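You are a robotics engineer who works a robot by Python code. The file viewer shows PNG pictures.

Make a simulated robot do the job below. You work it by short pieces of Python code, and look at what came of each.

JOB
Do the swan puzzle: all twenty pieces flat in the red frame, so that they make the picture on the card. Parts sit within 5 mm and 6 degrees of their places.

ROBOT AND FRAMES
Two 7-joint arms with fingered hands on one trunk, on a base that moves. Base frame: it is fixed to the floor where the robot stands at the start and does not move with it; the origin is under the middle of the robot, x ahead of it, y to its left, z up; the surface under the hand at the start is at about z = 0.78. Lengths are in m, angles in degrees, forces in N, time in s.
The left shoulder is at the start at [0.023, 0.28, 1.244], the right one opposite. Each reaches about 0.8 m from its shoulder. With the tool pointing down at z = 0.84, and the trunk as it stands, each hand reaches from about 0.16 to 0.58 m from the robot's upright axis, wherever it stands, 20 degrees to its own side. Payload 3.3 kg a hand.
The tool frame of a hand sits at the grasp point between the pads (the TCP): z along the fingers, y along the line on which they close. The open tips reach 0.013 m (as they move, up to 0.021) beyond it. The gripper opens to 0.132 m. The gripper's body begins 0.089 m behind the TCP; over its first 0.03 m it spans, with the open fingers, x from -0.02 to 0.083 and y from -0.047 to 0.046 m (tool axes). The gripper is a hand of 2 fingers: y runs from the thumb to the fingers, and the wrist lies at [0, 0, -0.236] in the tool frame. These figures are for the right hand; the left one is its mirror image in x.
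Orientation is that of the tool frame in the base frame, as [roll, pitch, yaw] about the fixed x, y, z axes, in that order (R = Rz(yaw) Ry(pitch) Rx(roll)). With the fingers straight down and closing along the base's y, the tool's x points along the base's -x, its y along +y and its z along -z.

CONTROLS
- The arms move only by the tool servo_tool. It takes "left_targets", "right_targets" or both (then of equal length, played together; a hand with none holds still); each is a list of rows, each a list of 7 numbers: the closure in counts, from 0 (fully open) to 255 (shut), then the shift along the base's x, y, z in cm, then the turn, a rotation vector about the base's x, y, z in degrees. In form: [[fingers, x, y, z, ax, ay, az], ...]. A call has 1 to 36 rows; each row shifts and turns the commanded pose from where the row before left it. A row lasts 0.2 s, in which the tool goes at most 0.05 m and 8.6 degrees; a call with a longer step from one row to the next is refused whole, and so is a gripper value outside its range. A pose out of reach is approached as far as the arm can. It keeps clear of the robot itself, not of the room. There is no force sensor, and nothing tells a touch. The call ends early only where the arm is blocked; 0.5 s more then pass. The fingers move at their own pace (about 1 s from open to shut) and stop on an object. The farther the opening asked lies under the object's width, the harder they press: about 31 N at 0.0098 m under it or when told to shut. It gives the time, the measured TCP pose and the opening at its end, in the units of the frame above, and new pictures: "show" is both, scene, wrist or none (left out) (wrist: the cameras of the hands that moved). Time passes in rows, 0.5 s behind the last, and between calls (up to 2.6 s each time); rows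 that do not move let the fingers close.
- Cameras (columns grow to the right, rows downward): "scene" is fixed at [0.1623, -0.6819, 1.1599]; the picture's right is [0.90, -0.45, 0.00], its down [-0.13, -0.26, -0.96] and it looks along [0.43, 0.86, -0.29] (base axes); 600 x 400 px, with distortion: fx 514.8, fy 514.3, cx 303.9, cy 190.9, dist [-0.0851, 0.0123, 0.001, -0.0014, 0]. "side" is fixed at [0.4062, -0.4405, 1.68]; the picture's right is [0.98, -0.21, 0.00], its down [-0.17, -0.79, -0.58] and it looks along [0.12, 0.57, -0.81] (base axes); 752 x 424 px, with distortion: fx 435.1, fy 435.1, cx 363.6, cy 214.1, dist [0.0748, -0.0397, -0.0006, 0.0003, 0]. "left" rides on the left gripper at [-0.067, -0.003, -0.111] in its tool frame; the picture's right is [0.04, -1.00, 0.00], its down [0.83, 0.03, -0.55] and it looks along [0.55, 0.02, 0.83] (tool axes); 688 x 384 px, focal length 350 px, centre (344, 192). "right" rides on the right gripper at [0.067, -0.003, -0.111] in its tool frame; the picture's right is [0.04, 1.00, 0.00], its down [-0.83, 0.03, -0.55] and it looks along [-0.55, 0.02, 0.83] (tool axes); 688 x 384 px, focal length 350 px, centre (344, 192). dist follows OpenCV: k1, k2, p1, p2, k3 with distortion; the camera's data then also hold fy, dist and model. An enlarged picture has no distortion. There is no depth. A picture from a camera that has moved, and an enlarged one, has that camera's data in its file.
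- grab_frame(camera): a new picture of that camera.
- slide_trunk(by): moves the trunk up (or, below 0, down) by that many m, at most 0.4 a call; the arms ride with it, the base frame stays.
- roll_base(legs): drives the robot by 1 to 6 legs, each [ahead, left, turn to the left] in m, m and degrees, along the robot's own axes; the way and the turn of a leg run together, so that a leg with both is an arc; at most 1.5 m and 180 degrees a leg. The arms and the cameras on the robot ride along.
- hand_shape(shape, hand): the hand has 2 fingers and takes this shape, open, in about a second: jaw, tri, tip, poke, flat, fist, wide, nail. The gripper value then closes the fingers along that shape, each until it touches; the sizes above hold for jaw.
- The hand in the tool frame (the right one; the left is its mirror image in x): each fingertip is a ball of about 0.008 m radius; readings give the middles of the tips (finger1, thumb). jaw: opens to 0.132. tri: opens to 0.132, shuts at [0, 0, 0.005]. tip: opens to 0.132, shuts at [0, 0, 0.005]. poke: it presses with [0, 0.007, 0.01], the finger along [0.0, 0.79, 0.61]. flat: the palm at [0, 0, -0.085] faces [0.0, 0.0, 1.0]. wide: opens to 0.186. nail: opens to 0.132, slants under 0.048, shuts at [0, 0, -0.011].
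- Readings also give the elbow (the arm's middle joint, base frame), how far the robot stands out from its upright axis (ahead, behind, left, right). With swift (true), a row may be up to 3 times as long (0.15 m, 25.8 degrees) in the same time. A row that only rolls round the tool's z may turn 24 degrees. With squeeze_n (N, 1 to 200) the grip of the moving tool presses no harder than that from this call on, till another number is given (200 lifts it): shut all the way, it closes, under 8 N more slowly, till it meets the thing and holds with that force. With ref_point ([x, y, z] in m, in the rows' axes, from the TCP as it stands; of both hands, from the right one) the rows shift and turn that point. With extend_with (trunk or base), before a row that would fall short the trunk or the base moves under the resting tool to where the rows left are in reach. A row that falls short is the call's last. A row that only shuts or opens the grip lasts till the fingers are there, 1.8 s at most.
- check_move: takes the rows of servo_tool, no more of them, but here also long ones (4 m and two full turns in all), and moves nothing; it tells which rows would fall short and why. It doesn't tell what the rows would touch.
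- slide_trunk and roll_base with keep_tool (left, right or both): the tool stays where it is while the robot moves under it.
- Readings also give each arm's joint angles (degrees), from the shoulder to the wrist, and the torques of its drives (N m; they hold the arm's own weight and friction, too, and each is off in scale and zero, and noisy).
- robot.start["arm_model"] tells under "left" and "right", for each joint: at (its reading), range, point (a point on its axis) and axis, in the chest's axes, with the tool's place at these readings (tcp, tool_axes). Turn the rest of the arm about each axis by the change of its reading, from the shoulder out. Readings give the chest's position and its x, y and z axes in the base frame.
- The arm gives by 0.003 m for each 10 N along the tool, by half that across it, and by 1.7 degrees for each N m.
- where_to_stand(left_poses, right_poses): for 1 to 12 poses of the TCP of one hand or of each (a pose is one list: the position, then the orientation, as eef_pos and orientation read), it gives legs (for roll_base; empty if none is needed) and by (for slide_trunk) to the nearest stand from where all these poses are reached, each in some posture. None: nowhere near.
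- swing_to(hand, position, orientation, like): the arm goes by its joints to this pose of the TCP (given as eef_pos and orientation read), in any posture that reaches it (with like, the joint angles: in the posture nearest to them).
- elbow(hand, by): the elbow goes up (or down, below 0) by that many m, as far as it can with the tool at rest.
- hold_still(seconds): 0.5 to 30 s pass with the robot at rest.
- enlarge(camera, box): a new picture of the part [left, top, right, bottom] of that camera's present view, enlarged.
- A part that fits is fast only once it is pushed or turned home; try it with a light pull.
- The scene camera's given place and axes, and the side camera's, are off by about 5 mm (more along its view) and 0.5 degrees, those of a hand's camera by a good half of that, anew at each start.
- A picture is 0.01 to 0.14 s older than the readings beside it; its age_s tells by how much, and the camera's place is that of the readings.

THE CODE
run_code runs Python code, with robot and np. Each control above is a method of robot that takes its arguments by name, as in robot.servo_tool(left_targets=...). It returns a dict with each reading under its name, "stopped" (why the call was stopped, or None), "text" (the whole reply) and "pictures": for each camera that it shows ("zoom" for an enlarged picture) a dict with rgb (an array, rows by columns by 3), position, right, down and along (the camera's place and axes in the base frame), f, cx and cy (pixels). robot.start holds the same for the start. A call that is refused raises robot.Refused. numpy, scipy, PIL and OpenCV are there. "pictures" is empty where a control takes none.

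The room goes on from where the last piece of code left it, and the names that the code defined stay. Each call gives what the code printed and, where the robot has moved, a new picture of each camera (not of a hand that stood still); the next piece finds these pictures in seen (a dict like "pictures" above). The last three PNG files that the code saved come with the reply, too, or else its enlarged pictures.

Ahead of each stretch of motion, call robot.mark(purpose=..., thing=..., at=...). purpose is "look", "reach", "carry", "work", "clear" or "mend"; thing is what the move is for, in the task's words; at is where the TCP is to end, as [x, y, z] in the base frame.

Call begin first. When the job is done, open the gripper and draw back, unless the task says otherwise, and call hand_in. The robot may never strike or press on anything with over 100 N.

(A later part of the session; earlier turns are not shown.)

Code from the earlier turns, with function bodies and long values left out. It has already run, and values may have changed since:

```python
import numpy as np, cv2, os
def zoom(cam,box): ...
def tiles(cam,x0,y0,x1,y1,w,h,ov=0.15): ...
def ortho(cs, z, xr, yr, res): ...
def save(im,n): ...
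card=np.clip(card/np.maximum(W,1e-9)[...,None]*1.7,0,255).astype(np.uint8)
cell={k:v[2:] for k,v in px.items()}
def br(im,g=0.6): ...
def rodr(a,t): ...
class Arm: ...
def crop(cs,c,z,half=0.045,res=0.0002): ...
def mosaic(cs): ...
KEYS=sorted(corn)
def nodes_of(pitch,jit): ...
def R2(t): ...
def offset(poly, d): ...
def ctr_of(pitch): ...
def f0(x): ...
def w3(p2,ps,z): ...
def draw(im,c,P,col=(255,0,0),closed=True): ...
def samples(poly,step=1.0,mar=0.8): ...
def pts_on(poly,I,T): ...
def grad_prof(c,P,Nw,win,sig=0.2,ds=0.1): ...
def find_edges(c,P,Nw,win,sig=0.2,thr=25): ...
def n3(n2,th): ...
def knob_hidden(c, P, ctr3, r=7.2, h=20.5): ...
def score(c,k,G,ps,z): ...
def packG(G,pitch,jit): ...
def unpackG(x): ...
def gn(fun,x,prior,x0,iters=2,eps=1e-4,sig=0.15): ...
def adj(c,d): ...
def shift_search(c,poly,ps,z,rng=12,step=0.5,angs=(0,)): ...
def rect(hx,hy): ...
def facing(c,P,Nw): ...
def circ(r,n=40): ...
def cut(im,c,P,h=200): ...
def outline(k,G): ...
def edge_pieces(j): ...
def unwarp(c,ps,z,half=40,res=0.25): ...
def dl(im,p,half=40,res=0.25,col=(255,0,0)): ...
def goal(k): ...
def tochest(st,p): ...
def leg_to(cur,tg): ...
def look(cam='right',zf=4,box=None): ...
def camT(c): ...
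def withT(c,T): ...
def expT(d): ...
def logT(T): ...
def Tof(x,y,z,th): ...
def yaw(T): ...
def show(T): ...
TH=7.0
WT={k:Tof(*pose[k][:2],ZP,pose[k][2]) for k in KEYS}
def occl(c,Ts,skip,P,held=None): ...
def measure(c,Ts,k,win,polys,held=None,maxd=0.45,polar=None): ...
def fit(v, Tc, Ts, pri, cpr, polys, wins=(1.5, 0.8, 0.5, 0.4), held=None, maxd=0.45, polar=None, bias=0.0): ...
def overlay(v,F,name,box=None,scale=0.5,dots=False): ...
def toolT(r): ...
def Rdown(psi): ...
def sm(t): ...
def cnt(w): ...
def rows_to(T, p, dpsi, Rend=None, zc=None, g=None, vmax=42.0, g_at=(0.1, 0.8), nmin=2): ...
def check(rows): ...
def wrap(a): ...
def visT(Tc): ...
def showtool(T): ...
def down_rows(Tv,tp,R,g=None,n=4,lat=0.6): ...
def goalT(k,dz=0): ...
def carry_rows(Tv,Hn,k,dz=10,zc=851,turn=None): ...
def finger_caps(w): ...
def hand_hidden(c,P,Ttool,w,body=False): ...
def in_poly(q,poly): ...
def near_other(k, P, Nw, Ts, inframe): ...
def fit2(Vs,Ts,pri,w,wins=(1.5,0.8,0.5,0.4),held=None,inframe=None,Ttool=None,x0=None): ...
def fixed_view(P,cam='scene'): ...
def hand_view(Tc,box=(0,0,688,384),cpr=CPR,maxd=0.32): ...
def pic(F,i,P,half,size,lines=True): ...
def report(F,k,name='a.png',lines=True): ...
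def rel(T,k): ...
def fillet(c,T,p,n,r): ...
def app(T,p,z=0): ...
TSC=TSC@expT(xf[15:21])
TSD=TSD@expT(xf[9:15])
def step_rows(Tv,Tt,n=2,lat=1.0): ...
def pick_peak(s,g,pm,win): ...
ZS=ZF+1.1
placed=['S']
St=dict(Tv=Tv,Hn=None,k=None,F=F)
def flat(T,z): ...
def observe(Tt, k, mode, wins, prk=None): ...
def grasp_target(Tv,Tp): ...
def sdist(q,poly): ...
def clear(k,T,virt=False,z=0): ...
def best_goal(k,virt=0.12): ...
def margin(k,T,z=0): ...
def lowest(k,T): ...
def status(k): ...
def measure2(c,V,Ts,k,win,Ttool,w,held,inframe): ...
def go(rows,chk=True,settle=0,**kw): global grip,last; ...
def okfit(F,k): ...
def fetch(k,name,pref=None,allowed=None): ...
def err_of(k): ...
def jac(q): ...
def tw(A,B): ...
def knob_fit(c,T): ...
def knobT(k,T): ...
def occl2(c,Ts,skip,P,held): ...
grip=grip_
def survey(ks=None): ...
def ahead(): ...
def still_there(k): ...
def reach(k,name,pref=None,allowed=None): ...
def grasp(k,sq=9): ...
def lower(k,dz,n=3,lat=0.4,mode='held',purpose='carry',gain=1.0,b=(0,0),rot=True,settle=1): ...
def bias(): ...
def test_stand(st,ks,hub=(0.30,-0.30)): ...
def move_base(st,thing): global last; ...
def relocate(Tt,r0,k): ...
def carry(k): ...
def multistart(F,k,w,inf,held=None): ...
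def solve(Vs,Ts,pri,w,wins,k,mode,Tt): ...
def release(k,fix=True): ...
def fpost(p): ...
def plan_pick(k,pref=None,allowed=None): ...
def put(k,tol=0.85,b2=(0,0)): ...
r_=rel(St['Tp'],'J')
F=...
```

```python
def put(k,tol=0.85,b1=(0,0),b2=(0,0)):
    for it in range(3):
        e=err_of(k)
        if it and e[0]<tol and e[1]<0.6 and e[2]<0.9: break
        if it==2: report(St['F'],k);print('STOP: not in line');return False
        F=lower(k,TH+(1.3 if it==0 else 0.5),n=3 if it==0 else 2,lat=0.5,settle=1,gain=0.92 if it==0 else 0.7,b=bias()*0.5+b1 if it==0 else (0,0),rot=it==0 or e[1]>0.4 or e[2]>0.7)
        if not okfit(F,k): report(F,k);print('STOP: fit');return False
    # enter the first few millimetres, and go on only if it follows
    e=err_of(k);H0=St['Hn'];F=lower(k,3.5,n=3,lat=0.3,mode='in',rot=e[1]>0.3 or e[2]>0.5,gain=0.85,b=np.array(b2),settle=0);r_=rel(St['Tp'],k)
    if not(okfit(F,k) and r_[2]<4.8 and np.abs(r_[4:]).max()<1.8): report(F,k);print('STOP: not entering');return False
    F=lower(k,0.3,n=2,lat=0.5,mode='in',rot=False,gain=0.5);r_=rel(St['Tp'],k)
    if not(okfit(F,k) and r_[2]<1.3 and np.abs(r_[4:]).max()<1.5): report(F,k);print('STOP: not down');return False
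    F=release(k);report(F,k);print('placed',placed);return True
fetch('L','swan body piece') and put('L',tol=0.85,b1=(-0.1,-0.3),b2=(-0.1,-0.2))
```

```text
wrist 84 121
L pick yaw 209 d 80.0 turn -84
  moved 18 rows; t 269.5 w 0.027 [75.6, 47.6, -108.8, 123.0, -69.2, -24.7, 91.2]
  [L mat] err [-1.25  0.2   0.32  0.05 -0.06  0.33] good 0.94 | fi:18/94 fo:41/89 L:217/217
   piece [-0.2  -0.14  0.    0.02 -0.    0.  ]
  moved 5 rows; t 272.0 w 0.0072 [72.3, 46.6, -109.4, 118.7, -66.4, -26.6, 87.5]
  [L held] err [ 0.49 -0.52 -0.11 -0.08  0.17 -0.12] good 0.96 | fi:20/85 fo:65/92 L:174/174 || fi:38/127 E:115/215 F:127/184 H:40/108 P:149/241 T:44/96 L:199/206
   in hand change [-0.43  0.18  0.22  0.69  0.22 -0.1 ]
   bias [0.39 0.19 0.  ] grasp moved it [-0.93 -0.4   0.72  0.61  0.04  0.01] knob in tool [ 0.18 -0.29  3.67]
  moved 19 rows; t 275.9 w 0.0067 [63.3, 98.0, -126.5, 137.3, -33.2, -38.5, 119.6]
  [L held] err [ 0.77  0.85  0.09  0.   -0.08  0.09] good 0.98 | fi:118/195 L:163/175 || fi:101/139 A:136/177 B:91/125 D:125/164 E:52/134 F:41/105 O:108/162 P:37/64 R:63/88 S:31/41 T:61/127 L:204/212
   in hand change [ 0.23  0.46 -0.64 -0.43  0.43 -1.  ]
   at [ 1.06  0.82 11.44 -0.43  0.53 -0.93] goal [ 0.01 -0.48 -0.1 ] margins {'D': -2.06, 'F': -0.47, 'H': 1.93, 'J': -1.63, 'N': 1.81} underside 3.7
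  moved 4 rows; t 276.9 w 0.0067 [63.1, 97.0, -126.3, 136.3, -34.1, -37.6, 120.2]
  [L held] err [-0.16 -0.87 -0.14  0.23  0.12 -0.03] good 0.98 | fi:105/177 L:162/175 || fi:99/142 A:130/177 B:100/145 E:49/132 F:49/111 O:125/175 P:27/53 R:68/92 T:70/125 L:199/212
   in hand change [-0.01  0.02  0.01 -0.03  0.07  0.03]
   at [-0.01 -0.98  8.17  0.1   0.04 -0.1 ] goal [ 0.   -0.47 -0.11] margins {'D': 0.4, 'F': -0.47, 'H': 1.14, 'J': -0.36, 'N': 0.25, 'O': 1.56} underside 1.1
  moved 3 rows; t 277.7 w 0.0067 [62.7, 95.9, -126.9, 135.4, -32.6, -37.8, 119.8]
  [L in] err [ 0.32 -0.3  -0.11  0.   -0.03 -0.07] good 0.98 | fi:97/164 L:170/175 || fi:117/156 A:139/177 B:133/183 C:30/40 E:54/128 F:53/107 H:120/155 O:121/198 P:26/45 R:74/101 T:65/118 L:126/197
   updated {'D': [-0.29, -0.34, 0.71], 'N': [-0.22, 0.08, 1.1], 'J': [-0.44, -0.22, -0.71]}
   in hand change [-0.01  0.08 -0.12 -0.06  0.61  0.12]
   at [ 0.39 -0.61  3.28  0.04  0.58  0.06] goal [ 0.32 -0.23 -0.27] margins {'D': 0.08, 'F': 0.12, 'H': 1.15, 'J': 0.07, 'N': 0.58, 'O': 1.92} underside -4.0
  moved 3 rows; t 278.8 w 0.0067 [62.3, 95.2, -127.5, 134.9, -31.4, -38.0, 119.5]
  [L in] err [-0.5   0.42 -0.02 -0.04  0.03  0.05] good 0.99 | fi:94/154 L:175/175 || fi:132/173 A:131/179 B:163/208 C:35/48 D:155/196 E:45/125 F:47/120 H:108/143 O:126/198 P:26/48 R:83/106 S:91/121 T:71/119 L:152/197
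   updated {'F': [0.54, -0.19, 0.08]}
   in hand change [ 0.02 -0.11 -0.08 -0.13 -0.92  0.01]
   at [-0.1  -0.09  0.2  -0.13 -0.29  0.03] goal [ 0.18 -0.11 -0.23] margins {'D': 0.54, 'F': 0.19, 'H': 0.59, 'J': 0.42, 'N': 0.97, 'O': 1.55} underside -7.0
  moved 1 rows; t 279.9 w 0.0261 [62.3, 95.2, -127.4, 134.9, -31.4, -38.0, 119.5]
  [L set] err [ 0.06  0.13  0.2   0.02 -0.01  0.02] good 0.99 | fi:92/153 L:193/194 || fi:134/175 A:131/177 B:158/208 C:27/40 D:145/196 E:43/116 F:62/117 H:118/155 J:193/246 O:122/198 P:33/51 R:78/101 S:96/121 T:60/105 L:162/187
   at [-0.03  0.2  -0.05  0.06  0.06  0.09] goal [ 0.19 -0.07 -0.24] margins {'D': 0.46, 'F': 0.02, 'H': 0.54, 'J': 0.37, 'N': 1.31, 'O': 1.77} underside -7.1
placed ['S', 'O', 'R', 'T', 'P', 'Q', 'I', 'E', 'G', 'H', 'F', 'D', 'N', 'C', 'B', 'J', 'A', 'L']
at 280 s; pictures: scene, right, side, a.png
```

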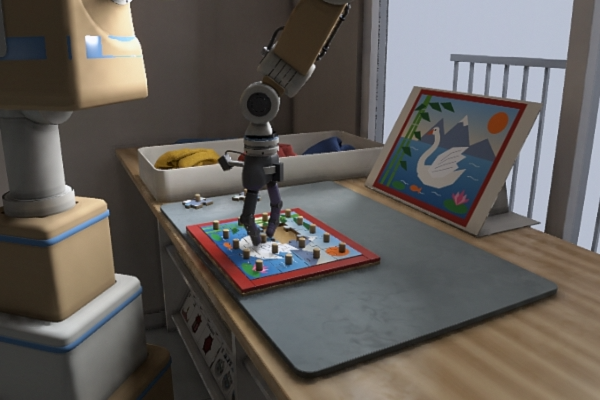

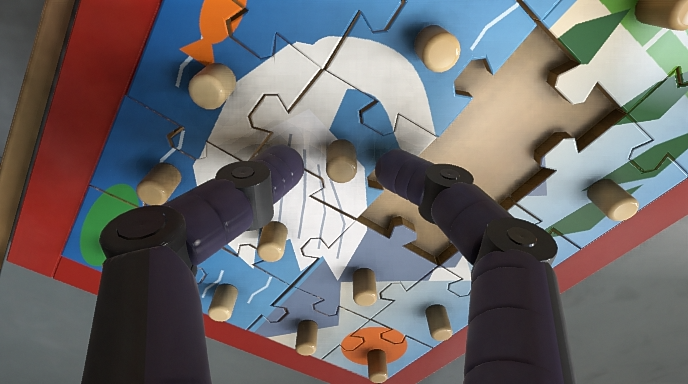

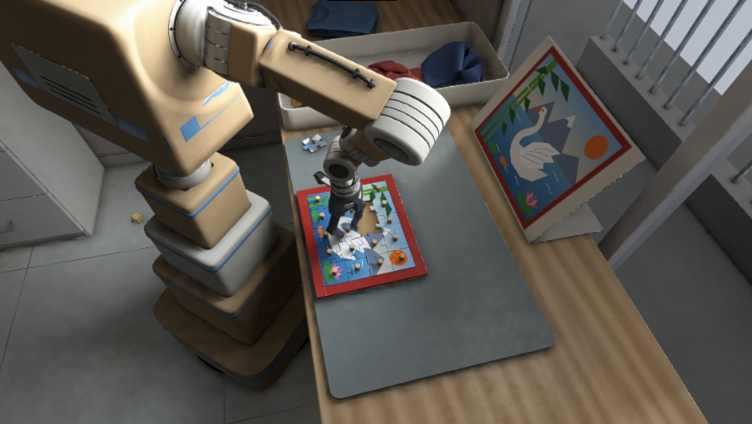

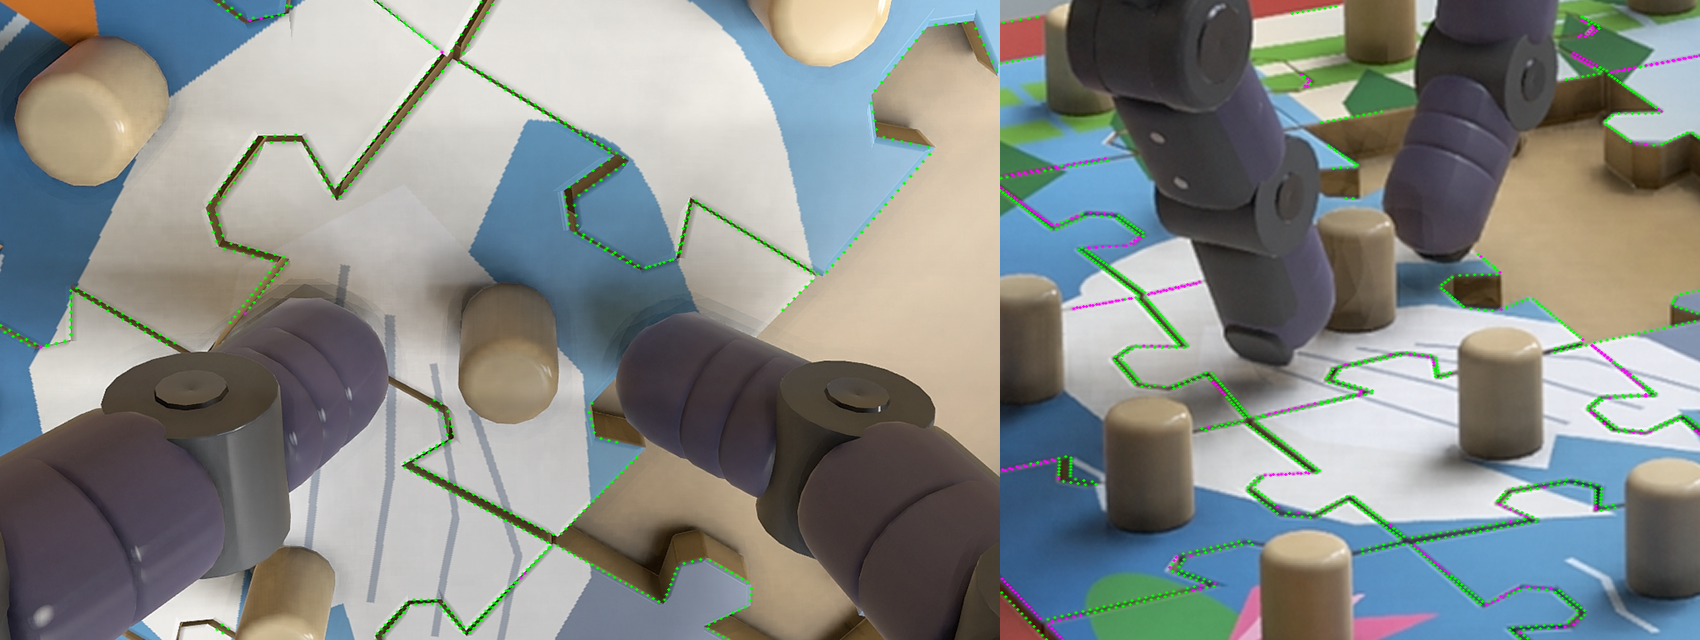

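```python
by_bin=lambda psi: abs(np.sin(np.radians(psi)))>0.85
for k in 'KM': g=best_goal(k);print(k,rel(g,k)[[0,1,3]],margin(k,g))
fetch('K','swan head piece',allowed=by_bin) and put('K',tol=0.8)
```

```text
K [-0.01  0.39  0.39] {'A': 0.06, 'E': 1.29, 'F': 0.06, 'L': 1.25, 'P': 0.56, 'Q': 0.53, 'T': 0.95}
M [-0.32  0.28  0.15] {'A': 1.6, 'C': 0.67, 'F': 0.4, 'J': 1.63, 'L': 0.44, 'N': 0.17, 'Q': 0.24}
   wrist 26 130
K pick yaw 256 d 130.0 turn -128
  moved 24 rows; t 284.8 w 0.0261 [78.5, 38.2, -105.7, 97.6, -67.9, -12.5, 30.8]
  [K mat] err [-0.46 -2.45  0.04 -0.18 -0.08  0.05] good 0.96 | K:203/208
   piece [-0.3  0.   0.  -0.  -0.   0. ]
  moved 5 rows; t 287.3 w 0.0067 [75.9, 36.8, -106.4, 93.8, -65.2, -13.4, 28.4]
  [K held] err [-0.7   0.17  0.46 -0.01 -0.06  0.02] good 0.97 | K:175/177 || fi:10/73 P:75/148 T:85/155 K:152/181
   in hand change [-0.93 -0.23 -0.4   0.4   0.3  -0.11]
   bias [0.27 0.59 0.  ] grasp moved it [-0.33  0.22  0.65  0.39  0.34 -0.17] knob in tool [ 0.14 -0.94  4.29]
  moved 24 rows; t 292.2 w 0.0067 [58.9, 86.9, -104.9, 130.2, -51.7, -29.9, 133.6]
  [K held] err [ 1.95  1.21 -0.48  0.04 -0.47 -0.07] good 0.98 | fi:42/174 K:171/176 || fi:44/105 A:82/109 C:76/124 D:58/74 E:83/149 F:127/203 H:65/93 I:7/9 J:59/81 P:40/92 T:45/65 K:192/219
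   in hand change [-0.    0.36 -0.2  -0.33  0.57 -0.68]
   at [ 1.84  1.89 11.34  0.1   0.51 -0.2 ] goal [-0.03  0.41  0.37] margins {'A': -1.77, 'E': 1.96, 'F': -1.53, 'P': -1.58, 'Q': 1.83, 'T': -0.59} underside 4.0
  moved 4 rows; t 293.1 w 0.0067 [58.6, 86.3, -105.0, 130.0, -51.9, -30.0, 134.1]
  [K held] err [-0.35  0.22  0.94 -0.25 -0.09  0.07] good 0.98 | fi:50/171 K:169/176 || fi:44/105 A:77/107 C:79/124 E:77/142 F:112/197 H:61/93 I:8/19 J:94/118 P:44/85 T:45/66 K:194/221
   in hand change [ 0.01 -0.01 -0.05 -0.01 -0.05  0.03]
   at [-0.2   0.76  9.19  0.11  0.02  0.13] goal [-0.02  0.41  0.35] margins {'A': 0.34, 'E': 0.77, 'F': -0.37, 'L': 1.47, 'P': 0.7, 'Q': 0.88, 'T': 0.76} underside 2.1
  moved 3 rows; t 293.9 w 0.0067 [57.8, 85.7, -105.5, 129.0, -50.3, -30.4, 133.1]
  [K in] err [-0.51 -0.08  0.06  0.04 -0.02  0.  ] good 0.98 | fi:70/163 K:166/177 || fi:44/105 A:80/123 C:76/124 E:81/153 F:107/205 H:60/94 I:8/19 J:110/138 P:48/97 T:46/72 K:131/219
   updated {'F': [0.22, 0.12, 0.15]}
   in hand change [-0.04  0.07  0.24  0.   -0.35  0.46]
   at [-0.6   0.47  3.79  0.15 -0.33  0.6 ] goal [-0.21  0.54  0.31] margins {'A': 0.23, 'E': 1.15, 'F': -0.12, 'L': 0.94, 'P': 0.19, 'Q': 1.05, 'T': 1.31} underside -3.7
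  moved 3 rows; t 294.7 w 0.0068 [57.1, 85.3, -105.8, 128.2, -49.2, -30.5, 132.4]
  [K in] err [-0.02 -0.09 -0.32 -0.05  0.03  0.03] good 0.99 | fi:76/156 K:171/176 || fi:44/105 A:103/170 B:7/9 C:73/124 D:81/112 E:82/153 F:95/224 H:61/93 I:8/18 N:185/236 O:40/61 P:56/116 T:46/71 K:158/218
   in hand change [ 0.05 -0.04 -0.16 -0.01  0.03 -0.38]
   at [-0.37  0.38 -0.18  0.09 -0.27  0.2 ] goal [-0.25  0.53  0.35] margins {'A': 0.16, 'E': 1.17, 'F': 0.32, 'L': 1.05, 'P': 0.48, 'Q': 0.76, 'T': 1.16} underside -7.4
  moved 1 rows; t 295.9 w 0.0262 [57.1, 85.2, -105.8, 128.1, -49.1, -30.5, 132.4]
  [K set] err [ 0.    0.   -0.46  0.01 -0.02 -0.01] good 0.99 | fi:78/153 K:195/198 || fi:45/106 A:97/163 B:7/9 C:72/124 D:82/112 E:83/153 F:96/224 H:61/93 I:11/18 N:187/236 O:40/61 P:53/112 T:51/75 K:139/207
   at [-0.41  0.4  -0.09  0.09 -0.07  0.12] goal [-0.25  0.51  0.34] margins {'A': 0.21, 'E': 1.14, 'F': 0.29, 'L': 1.07, 'P': 0.46, 'Q': 0.81, 'T': 1.16} underside -7.2
placed ['S', 'O', 'R', 'T', 'P', 'Q', 'I', 'E', 'G', 'H', 'F', 'D', 'N', 'C', 'B', 'J', 'A', 'L', 'K']
at 296 s; pictures: scene, right, side, a.png
```

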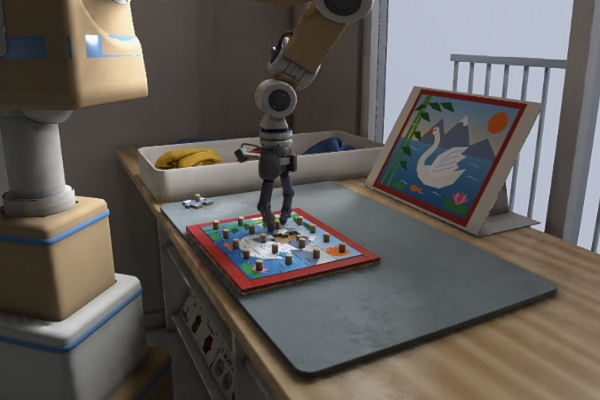

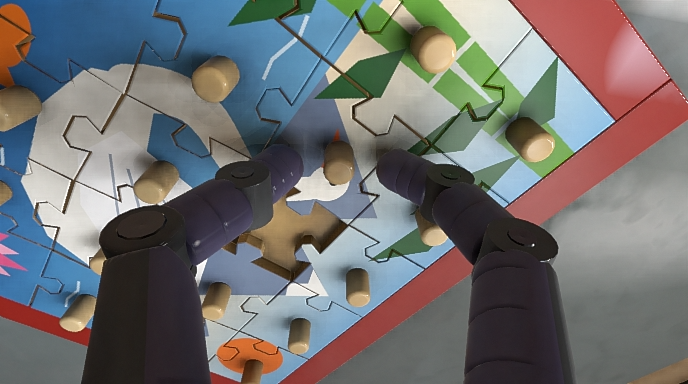

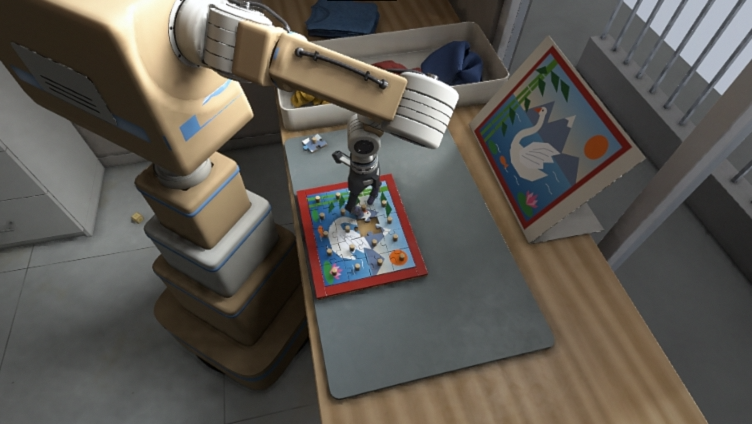

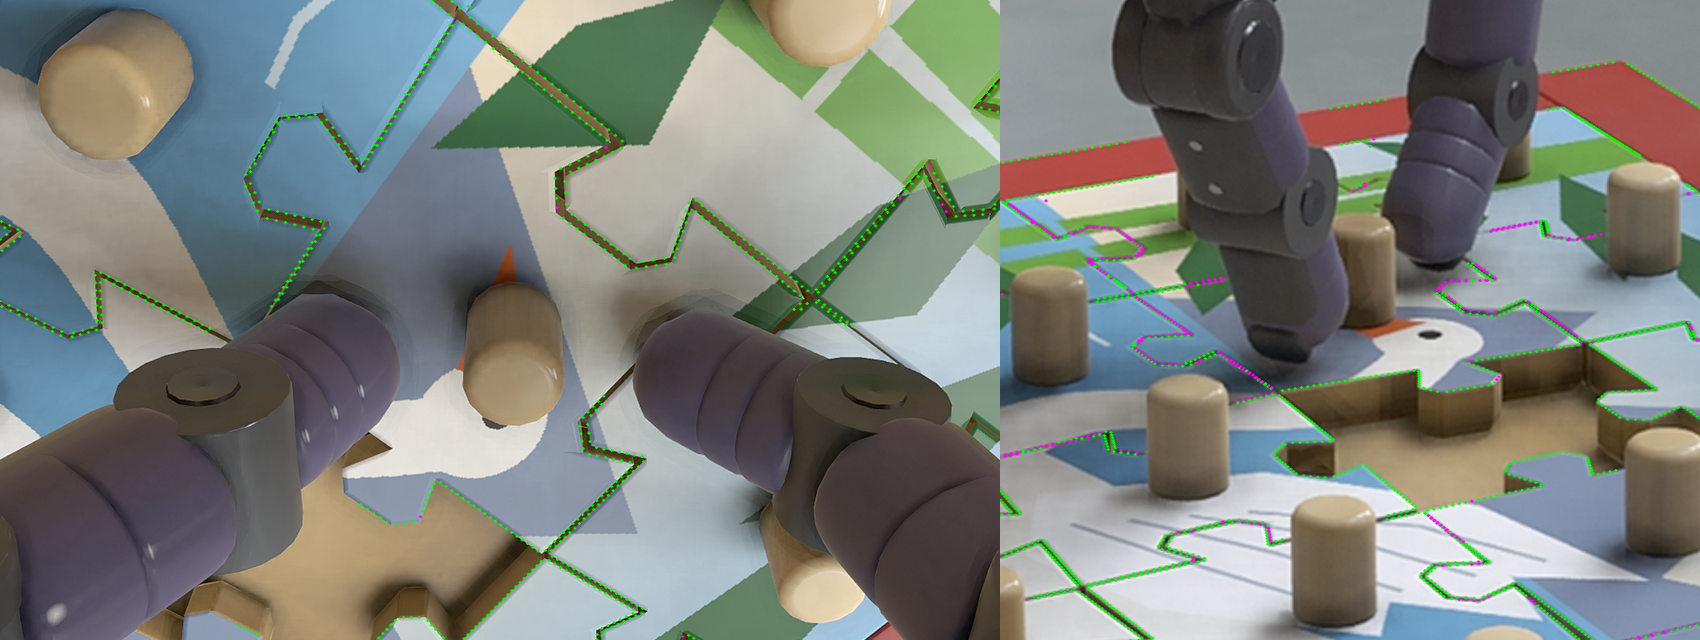

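```python
g=best_goal('M');print(rel(g,'M')[[0,1,3]],margin('M',g))
fetch('M','last piece, upper neck and mountain',allowed=lambda psi: np.sin(np.radians(psi))<-0.88) and put('M',tol=0.75)
```

```text
[-0.43  0.39  0.04] {'A': 1.57, 'C': 0.76, 'F': 0.58, 'J': 1.61, 'K': 0.68, 'L': 0.45, 'N': 0.17, 'Q': 0.26}
   wrist 60 22
M pick yaw 247 d 120.0 turn -23
  moved 23 rows; t 300.6 w 0.0265 [80.2, 23.6, -112.5, 112.5, -68.3, -19.2, 67.5]
  [M mat] err [-0.93 -1.03  0.61  0.15 -0.21  0.01] good 0.97 | M:204/210
   piece [-0.    0.    0.   -0.03 -0.    0.  ]
  moved 5 rows; t 303.5 w 0.0082 [77.2, 23.2, -113.6, 108.4, -65.6, -21.0, 63.6]
  [M held] err [-0.08  0.35  0.1  -0.02 -0.18  0.07] good 0.97 | M:170/176 || E:82/104 M:155/181
   in hand change [ 0.35 -0.72  0.31 -0.46  0.09 -0.54]
   bias [0.34 0.38 0.  ] grasp moved it [ 0.39 -0.34  1.01 -0.47  0.23 -0.4 ] knob in tool [ 0.13 -0.73  3.56]
  moved 18 rows; t 307.8 w 0.0081 [76.2, 99.7, -124.3, 128.4, -46.9, -24.3, 20.8]
  [M held] err [ 0.76 -0.56  0.91  0.16  0.06 -0.03] good 0.98 | fi:45/169 M:166/176 || fi:18/91 A:37/53 E:39/106 F:99/168 H:23/37 K:36/100 N:180/237 P:61/132 Q:80/117 M:153/182
   in hand change [ 0.02  0.2  -0.08 -0.68  0.57  0.68]
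   at [ 0.34 -0.01 12.82 -0.49  0.55  0.62] goal [-0.42  0.32  0.04] margins {'A': 1.86, 'C': 0.31, 'F': 1.29, 'J': 1.88, 'K': -0.25, 'L': 0.49, 'N': -0.24, 'Q': -0.35} underside 5.3
  moved 4 rows; t 308.9 w 0.0081 [72.7, 97.5, -124.4, 127.6, -43.2, -26.0, 20.3]
  [M held] err [-0.05 -0.21 -1.38 -0.06 -0.03  0.18] good 0.98 | fi:44/162 M:163/176 || fi:17/94 A:31/64 C:147/189 E:52/106 F:107/168 H:25/37 K:34/100 L:147/201 N:168/226 P:68/132 Q:77/116 T:31/48 M:161/181
   in hand change [-0.04 -0.04  0.18 -0.01 -0.14  0.06]
   at [-0.5  -0.07  7.08 -0.03  0.04  0.08] goal [-0.43  0.28  0.03] margins {'A': 1.89, 'C': 0.89, 'F': 0.84, 'J': 1.47, 'K': 0.58, 'L': 0.33, 'N': 0.23, 'Q': -0.1} underside 0.0
  moved 3 rows; t 309.7 w 0.0081 [72.2, 96.6, -125.1, 126.8, -41.8, -26.1, 19.9]
  [M in] err [ 0.18 -0.11 -0.69  0.03 -0.01 -0.01] good 0.98 | fi:47/150 M:165/176 || fi:30/105 A:43/85 C:148/189 E:47/106 F:106/168 H:25/37 K:44/114 N:178/231 P:56/130 Q:81/121 T:52/74 M:36/165
   in hand change [ 0.03  0.06 -0.27  0.    0.25 -0.17]
   at [-0.24  0.18  2.53  0.    0.27 -0.07] goal [-0.35  0.29  0.13] margins {'A': 1.55, 'C': 0.6, 'F': 0.72, 'J': 1.76, 'K': 0.55, 'L': 0.64, 'N': 0.25, 'Q': 0.25} underside -4.6
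  moved 3 rows; t 310.5 w 0.0081 [72.0, 96.3, -125.4, 126.5, -41.2, -26.2, 19.8]
  [M in] err [ 0.19 -0.01  0.51 -0.01  0.   -0.01] good 0.98 | fi:38/145 M:170/177 || fi:50/117 A:40/85 B:108/145 C:148/189 E:57/106 F:105/168 H:25/37 K:47/123 N:184/237 P:61/130 Q:82/143 T:51/82 M:127/165
   in hand change [-0.02 -0.03  0.05  0.   -0.01  0.04]
   at [-0.12  0.18  0.86 -0.01  0.25 -0.04] goal [-0.35  0.25  0.06] margins {'A': 1.51, 'C': 0.48, 'F': 0.79, 'J': 1.82, 'K': 0.44, 'L': 0.72, 'N': 0.14, 'Q': 0.25} underside -6.3
  moved 1 rows; t 310.8 w 0.0081 [72.0, 96.3, -125.3, 126.5, -41.2, -26.2, 19.8]
  moved 1 rows; t 311.8 w 0.0272 [72.0, 96.3, -125.3, 126.5, -41.2, -26.1, 19.8]
  [M set] err [0.03 0.08 0.85 0.   0.01 0.03] good 0.98 | fi:38/149 M:182/189 || fi:53/123 A:49/96 B:108/145 C:149/189 E:58/106 F:106/168 H:25/37 I:86/108 K:67/147 N:180/237 P:65/153 Q:57/108 T:72/132 M:126/154
   at [-0.06  0.33 -0.01 -0.21  0.05  0.01] goal [-0.35  0.23  0.06] margins {'A': 1.42, 'C': 0.51, 'F': 0.79, 'J': 2.05, 'K': 0.36, 'L': 0.43, 'N': 0.06, 'Q': 0.29} underside -7.0
placed ['S', 'O', 'R', 'T', 'P', 'Q', 'I', 'E', 'G', 'H', 'F', 'D', 'N', 'C', 'B', 'J', 'A', 'L', 'K', 'M']
at 312 s; pictures: scene, right, side, a.png
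```

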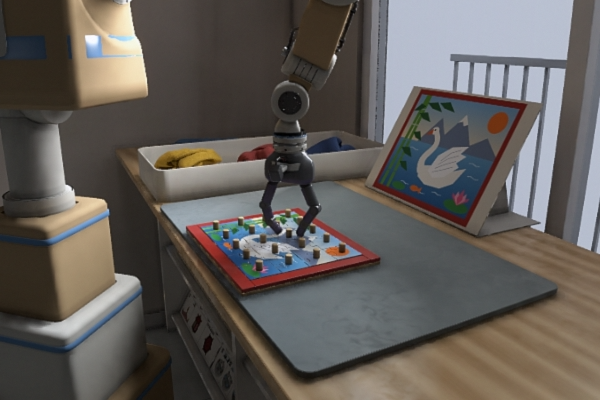

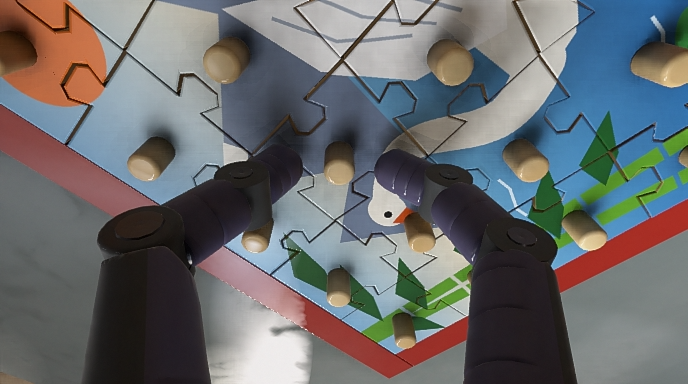

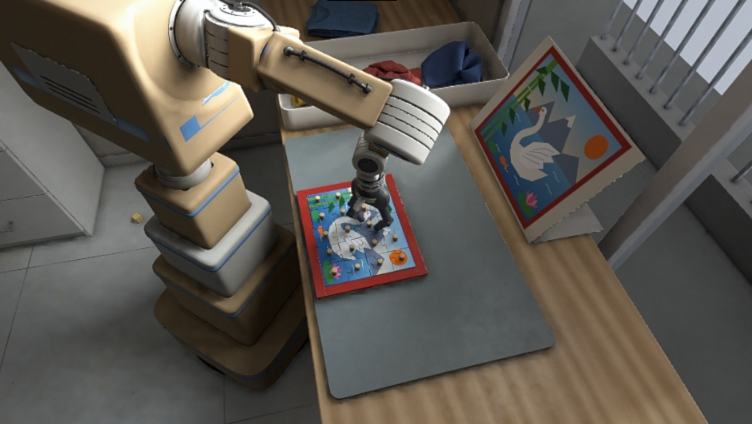

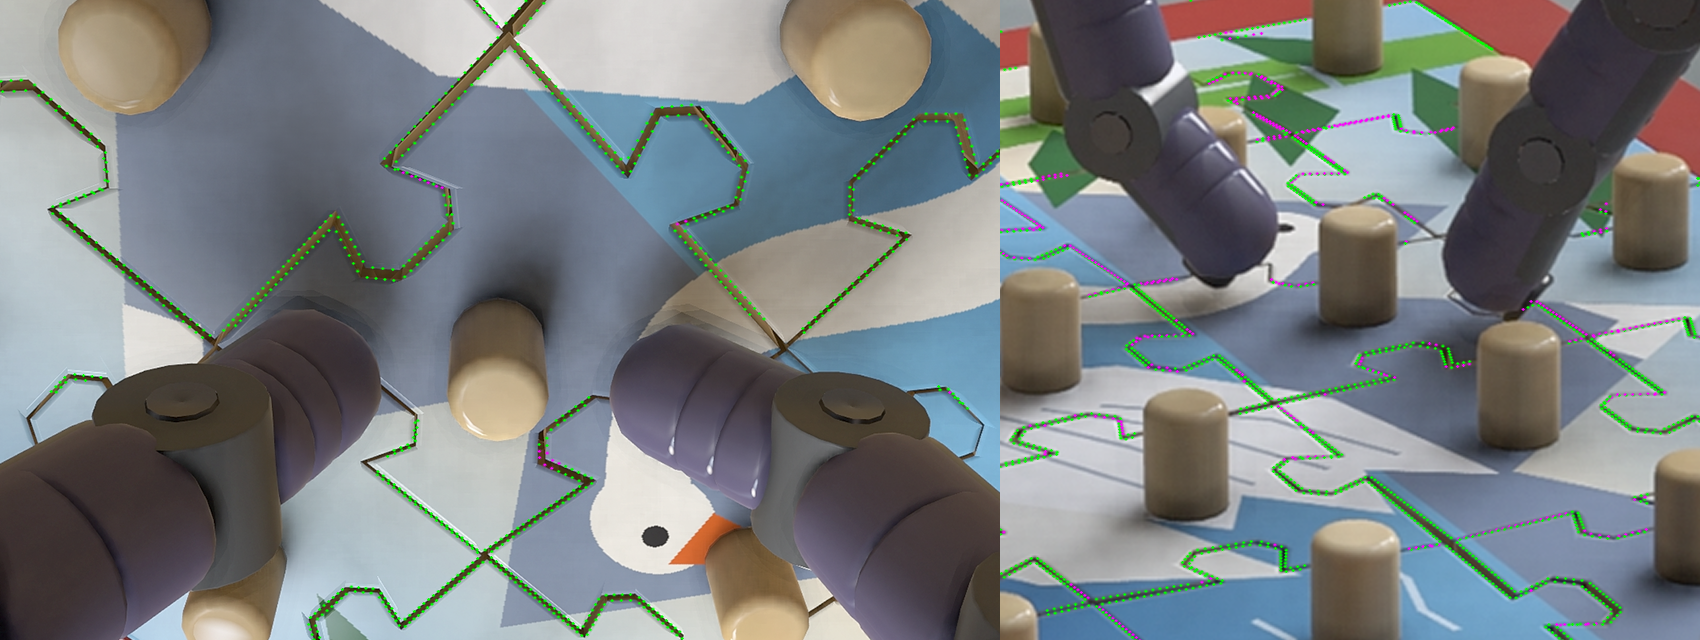

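```python
Tv=St['Tv'];a=Tv[:3,3];tp=np.array([610,290,975.]);n=11;tt=np.arange(n+1)/n
P=np.c_[a[0]+(tp[0]-a[0])*sm((tt-.22)/.78),a[1]+(tp[1]-a[1])*sm((tt-.22)/.78),a[2]+(tp[2]-a[2])*sm(tt/0.85)]
rows=[[float(round(grip*(1-sm((tt[i+1]-.35)/.55)))),*map(float,(P[i+1]-P[i])/10),0,0,0] for i in range(n)]
print(np.c_[P[1:].round(),[r[0] for r in rows]],check(rows))
robot.mark(purpose='clear',thing='swan puzzle',at=list(tp/1000));go(rows,settle=1)
Tt=Tv.copy();Tt[:3,3]=tp
vsd=look('side',6,(285,160,445,310));vsc=look('scene',6,(175,190,395,305))
Vs=[dict(v=vsd,Tc=TSD,cpr=np.r_[.01,.01,.01,2e-4,2e-4,5e-5],maxd=3,kind='side'),dict(v=vsc,Tc=TSC,cpr=np.r_[.01,.01,.01,2e-4,2e-4,5e-5],maxd=3,kind='scene')]
Ff=fit2(Vs,WT,{'fi':None,'fo':None,**{k:np.r_[.6,.6,.6,.02,.02,.02] for k in KEYS}},132,wins=(0.8,0.6,0.5),Ttool=Tt)
for k in KEYS: print(k,cell[k],rel(Ff['Ts'][k],k),rel(WT[k],k)[[0,1,3]],Ff['q'][0].get(k,(0,0))[:2],Ff['q'][1].get(k,(0,0))[:2])
top=ortho([withT(vsd,TSD)],ZS/1000,(0.375,0.65),(-0.035,0.295),0.00033);h=top.shape[0]
save(np.hstack([br(top,.85),cv2.resize(card,(int(h*1240/1032),h))]),'a.png');save(br(vsc['rgb'],.75),'b.png')
```

```text
[[540. 132. 827. 203.]
 [540. 132. 841. 203.]
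 [541. 134. 860. 203.]
 [546. 146. 882. 202.]
 [555. 167. 907. 184.]
 [566. 192. 930. 144.]
 [578. 219. 951.  95.]
 [590. 246. 966.  47.]
 [600. 268. 974.  12.]
 [607. 284. 975.   0.]
 [610. 290. 975.   0.]] (True, 'every row is in reach\nright fingertips at the last pose, as now bent (base frame): [[0.594, 0.307, 0.971], [0.625, 0.276, 0.97]]')
  moved 12 rows; t 314.7 w 0.1315 [115.7, 71.0, -121.0, 127.1, -79.0, 2.5, 56.8]
A (0, 1) [-0.42  0.96 -0.01  0.09 -0.31 -0.03] [-0.58  0.92  0.1 ] (198, 234) (143, 175)
B (2, 4) [-0.44 -0.53 -0.02  0.87  0.08  0.24] [-0.4  -0.56  0.77] (186, 253) (209, 238)
C (0, 3) [-0.14  1.07 -0.1   0.17 -0.25  0.01] [-0.26  1.02  0.28] (224, 256) (167, 207)
D (3, 2) [-0.41 -0.39  0.    0.6  -0.26  0.06] [-0.45 -0.34  0.51] (188, 234) (166, 196)
E (2, 0) [ 0.23  0.34  0.05  1.04 -0.12  0.24] [0.34 0.21 0.93] (175, 254) (127, 216)
F (2, 1) [ 0.03  0.07  0.01  0.18 -0.12  0.26] [ 0.08 -0.05  0.04] (172, 268) (146, 224)
G (3, 0) [ 0.23  0.25  0.07  0.22 -0.01 -0.04] [0.25 0.35 0.18] (197, 225) (157, 188)
H (3, 1) [ 0.36 -0.35 -0.05 -0.76 -0.15 -0.04] [ 0.4  -0.43 -0.75] (208, 258) (165, 217)
I (0, 4) [ 0.32  0.65 -0.04  0.49 -0.02  0.12] [0.18 0.55 0.45] (198, 228) (194, 208)
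J (2, 3) [-0.39 -0.16 -0.01 -0.89 -0.21  0.16] [-0.45 -0.23 -1.07] (229, 277) (219, 246)
K (1, 1) [-0.38  0.32  0.06  0.33 -0.19  0.41] [-0.54  0.25  0.23] (113, 251) (132, 198)
L (2, 2) [-0.13  0.13 -0.04 -0.   -0.27  0.1 ] [-0.16  0.13  0.02] (235, 265) (206, 228)
M (1, 2) [-0.04  0.38 -0.04 -0.12 -0.17  0.21] [-0.06  0.33 -0.21] (205, 258) (187, 223)
N (1, 3) [-0.2   0.12 -0.02  0.69 -0.27  0.14] [-0.19 -0.04  0.81] (220, 278) (198, 237)
O (3, 3) [-0.71 -0.13 -0.    0.03 -0.27 -0.05] [-0.63 -0.09  0.1 ] (164, 236) (189, 198)
P (1, 0) [-0.38  0.69  0.06  0.23 -0.08  0.13] [-0.35  0.51  0.11] (170, 246) (108, 203)
Q (0, 2) [-0.2   0.87 -0.02  0.27 -0.22  0.07] [-0.35  0.74  0.25] (141, 236) (143, 187)
R (1, 4) [ 0.29  0.2  -0.08 -0.03 -0.05 -0.01] [ 0.21  0.09 -0.14] (231, 246) (218, 224)
S (3, 4) [-0.45 -0.38 -0.08 -0.13 -0.04 -0.09] [-0.44 -0.48 -0.17] (212, 244) (210, 223)
T (0, 0) [-0.55  0.78  0.11  0.24 -0.23  0.07] [-0.67  0.59  0.22] (163, 227) (124, 172)
at 315 s; pictures: scene, right, side, b.png
```

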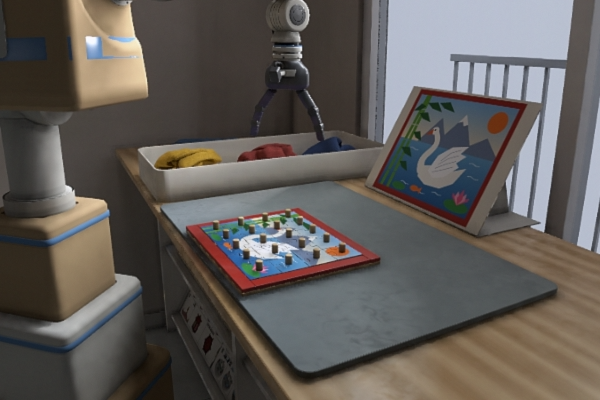

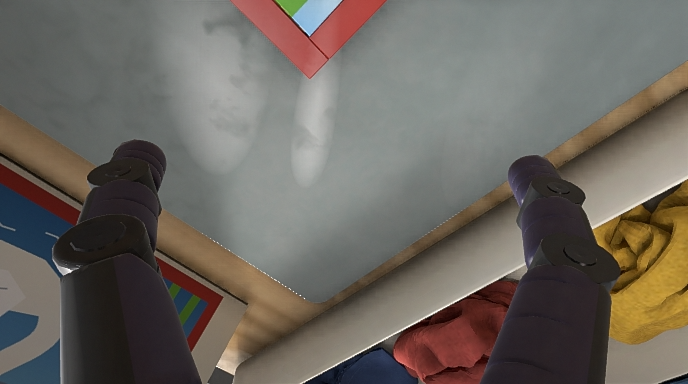

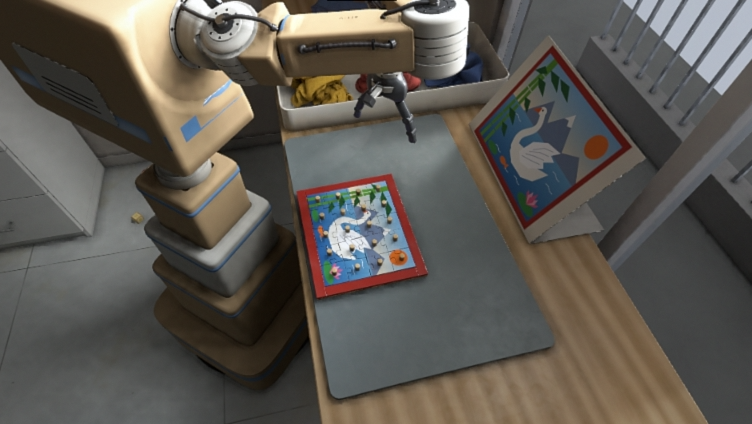

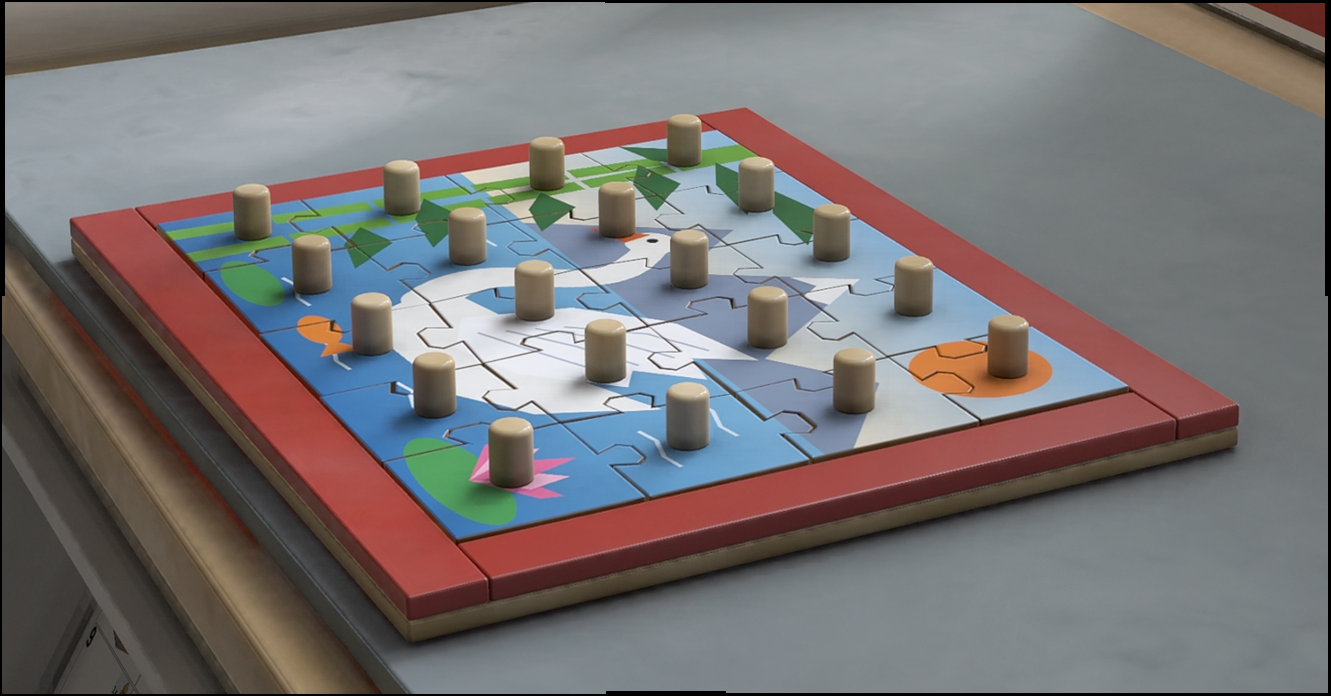

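View /workdir/runs/start0/a.png

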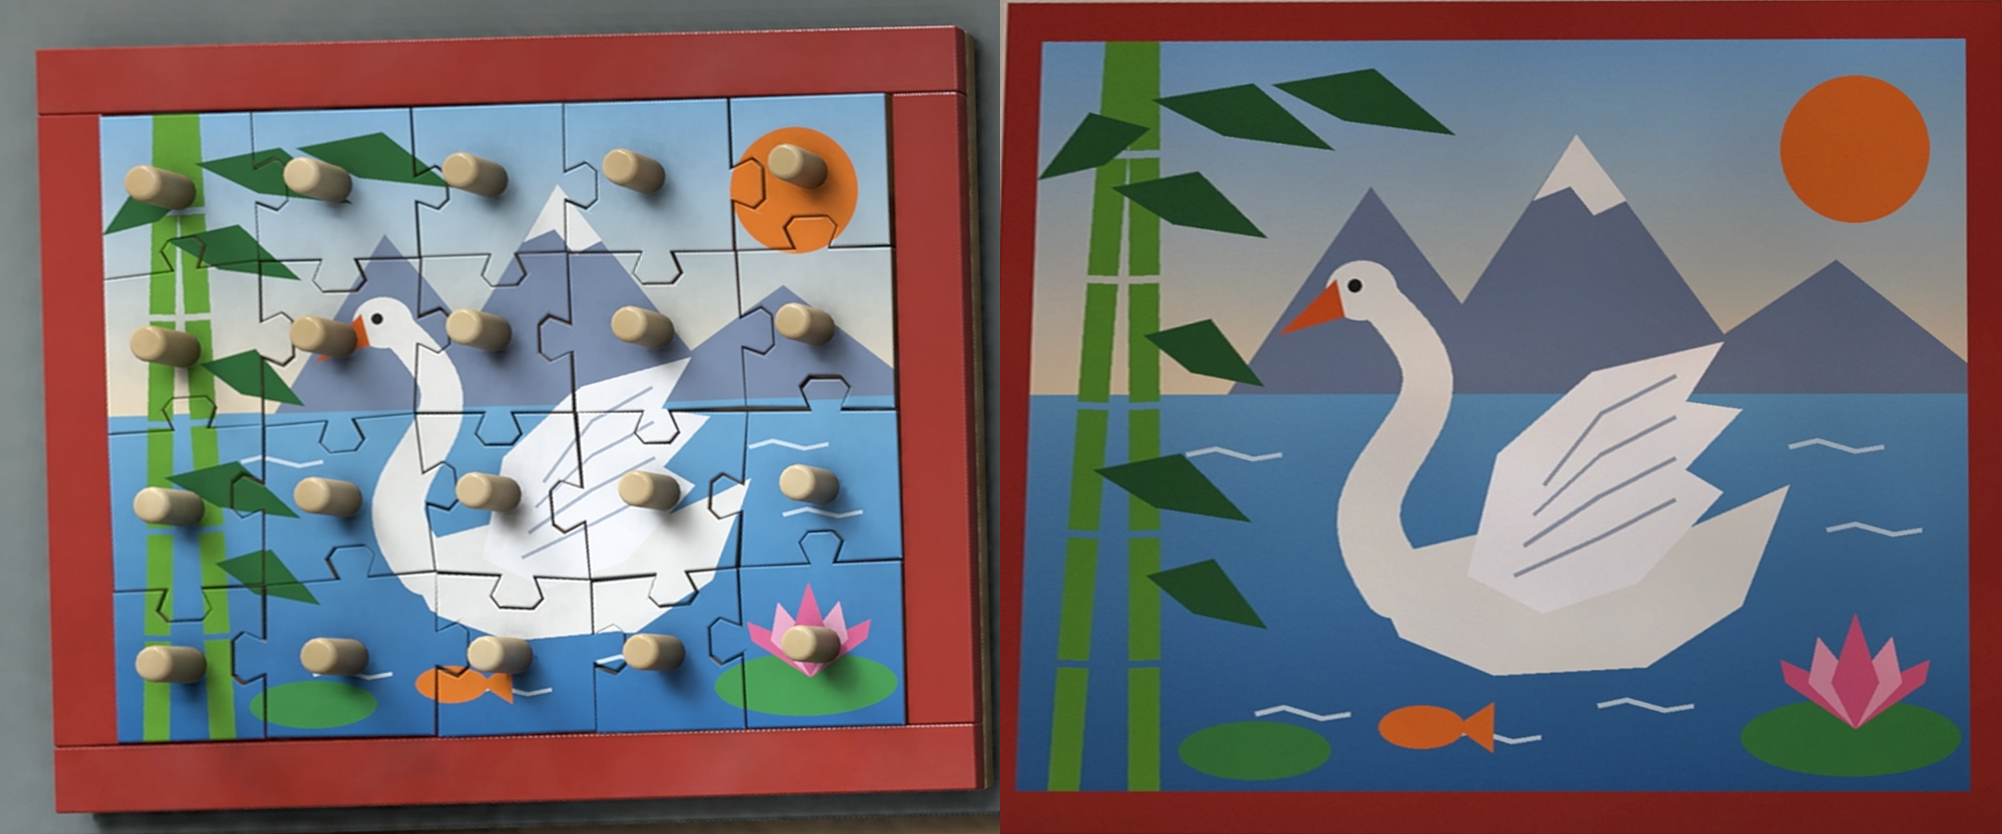

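Request:
hand_in()

```text
Handed in.
```

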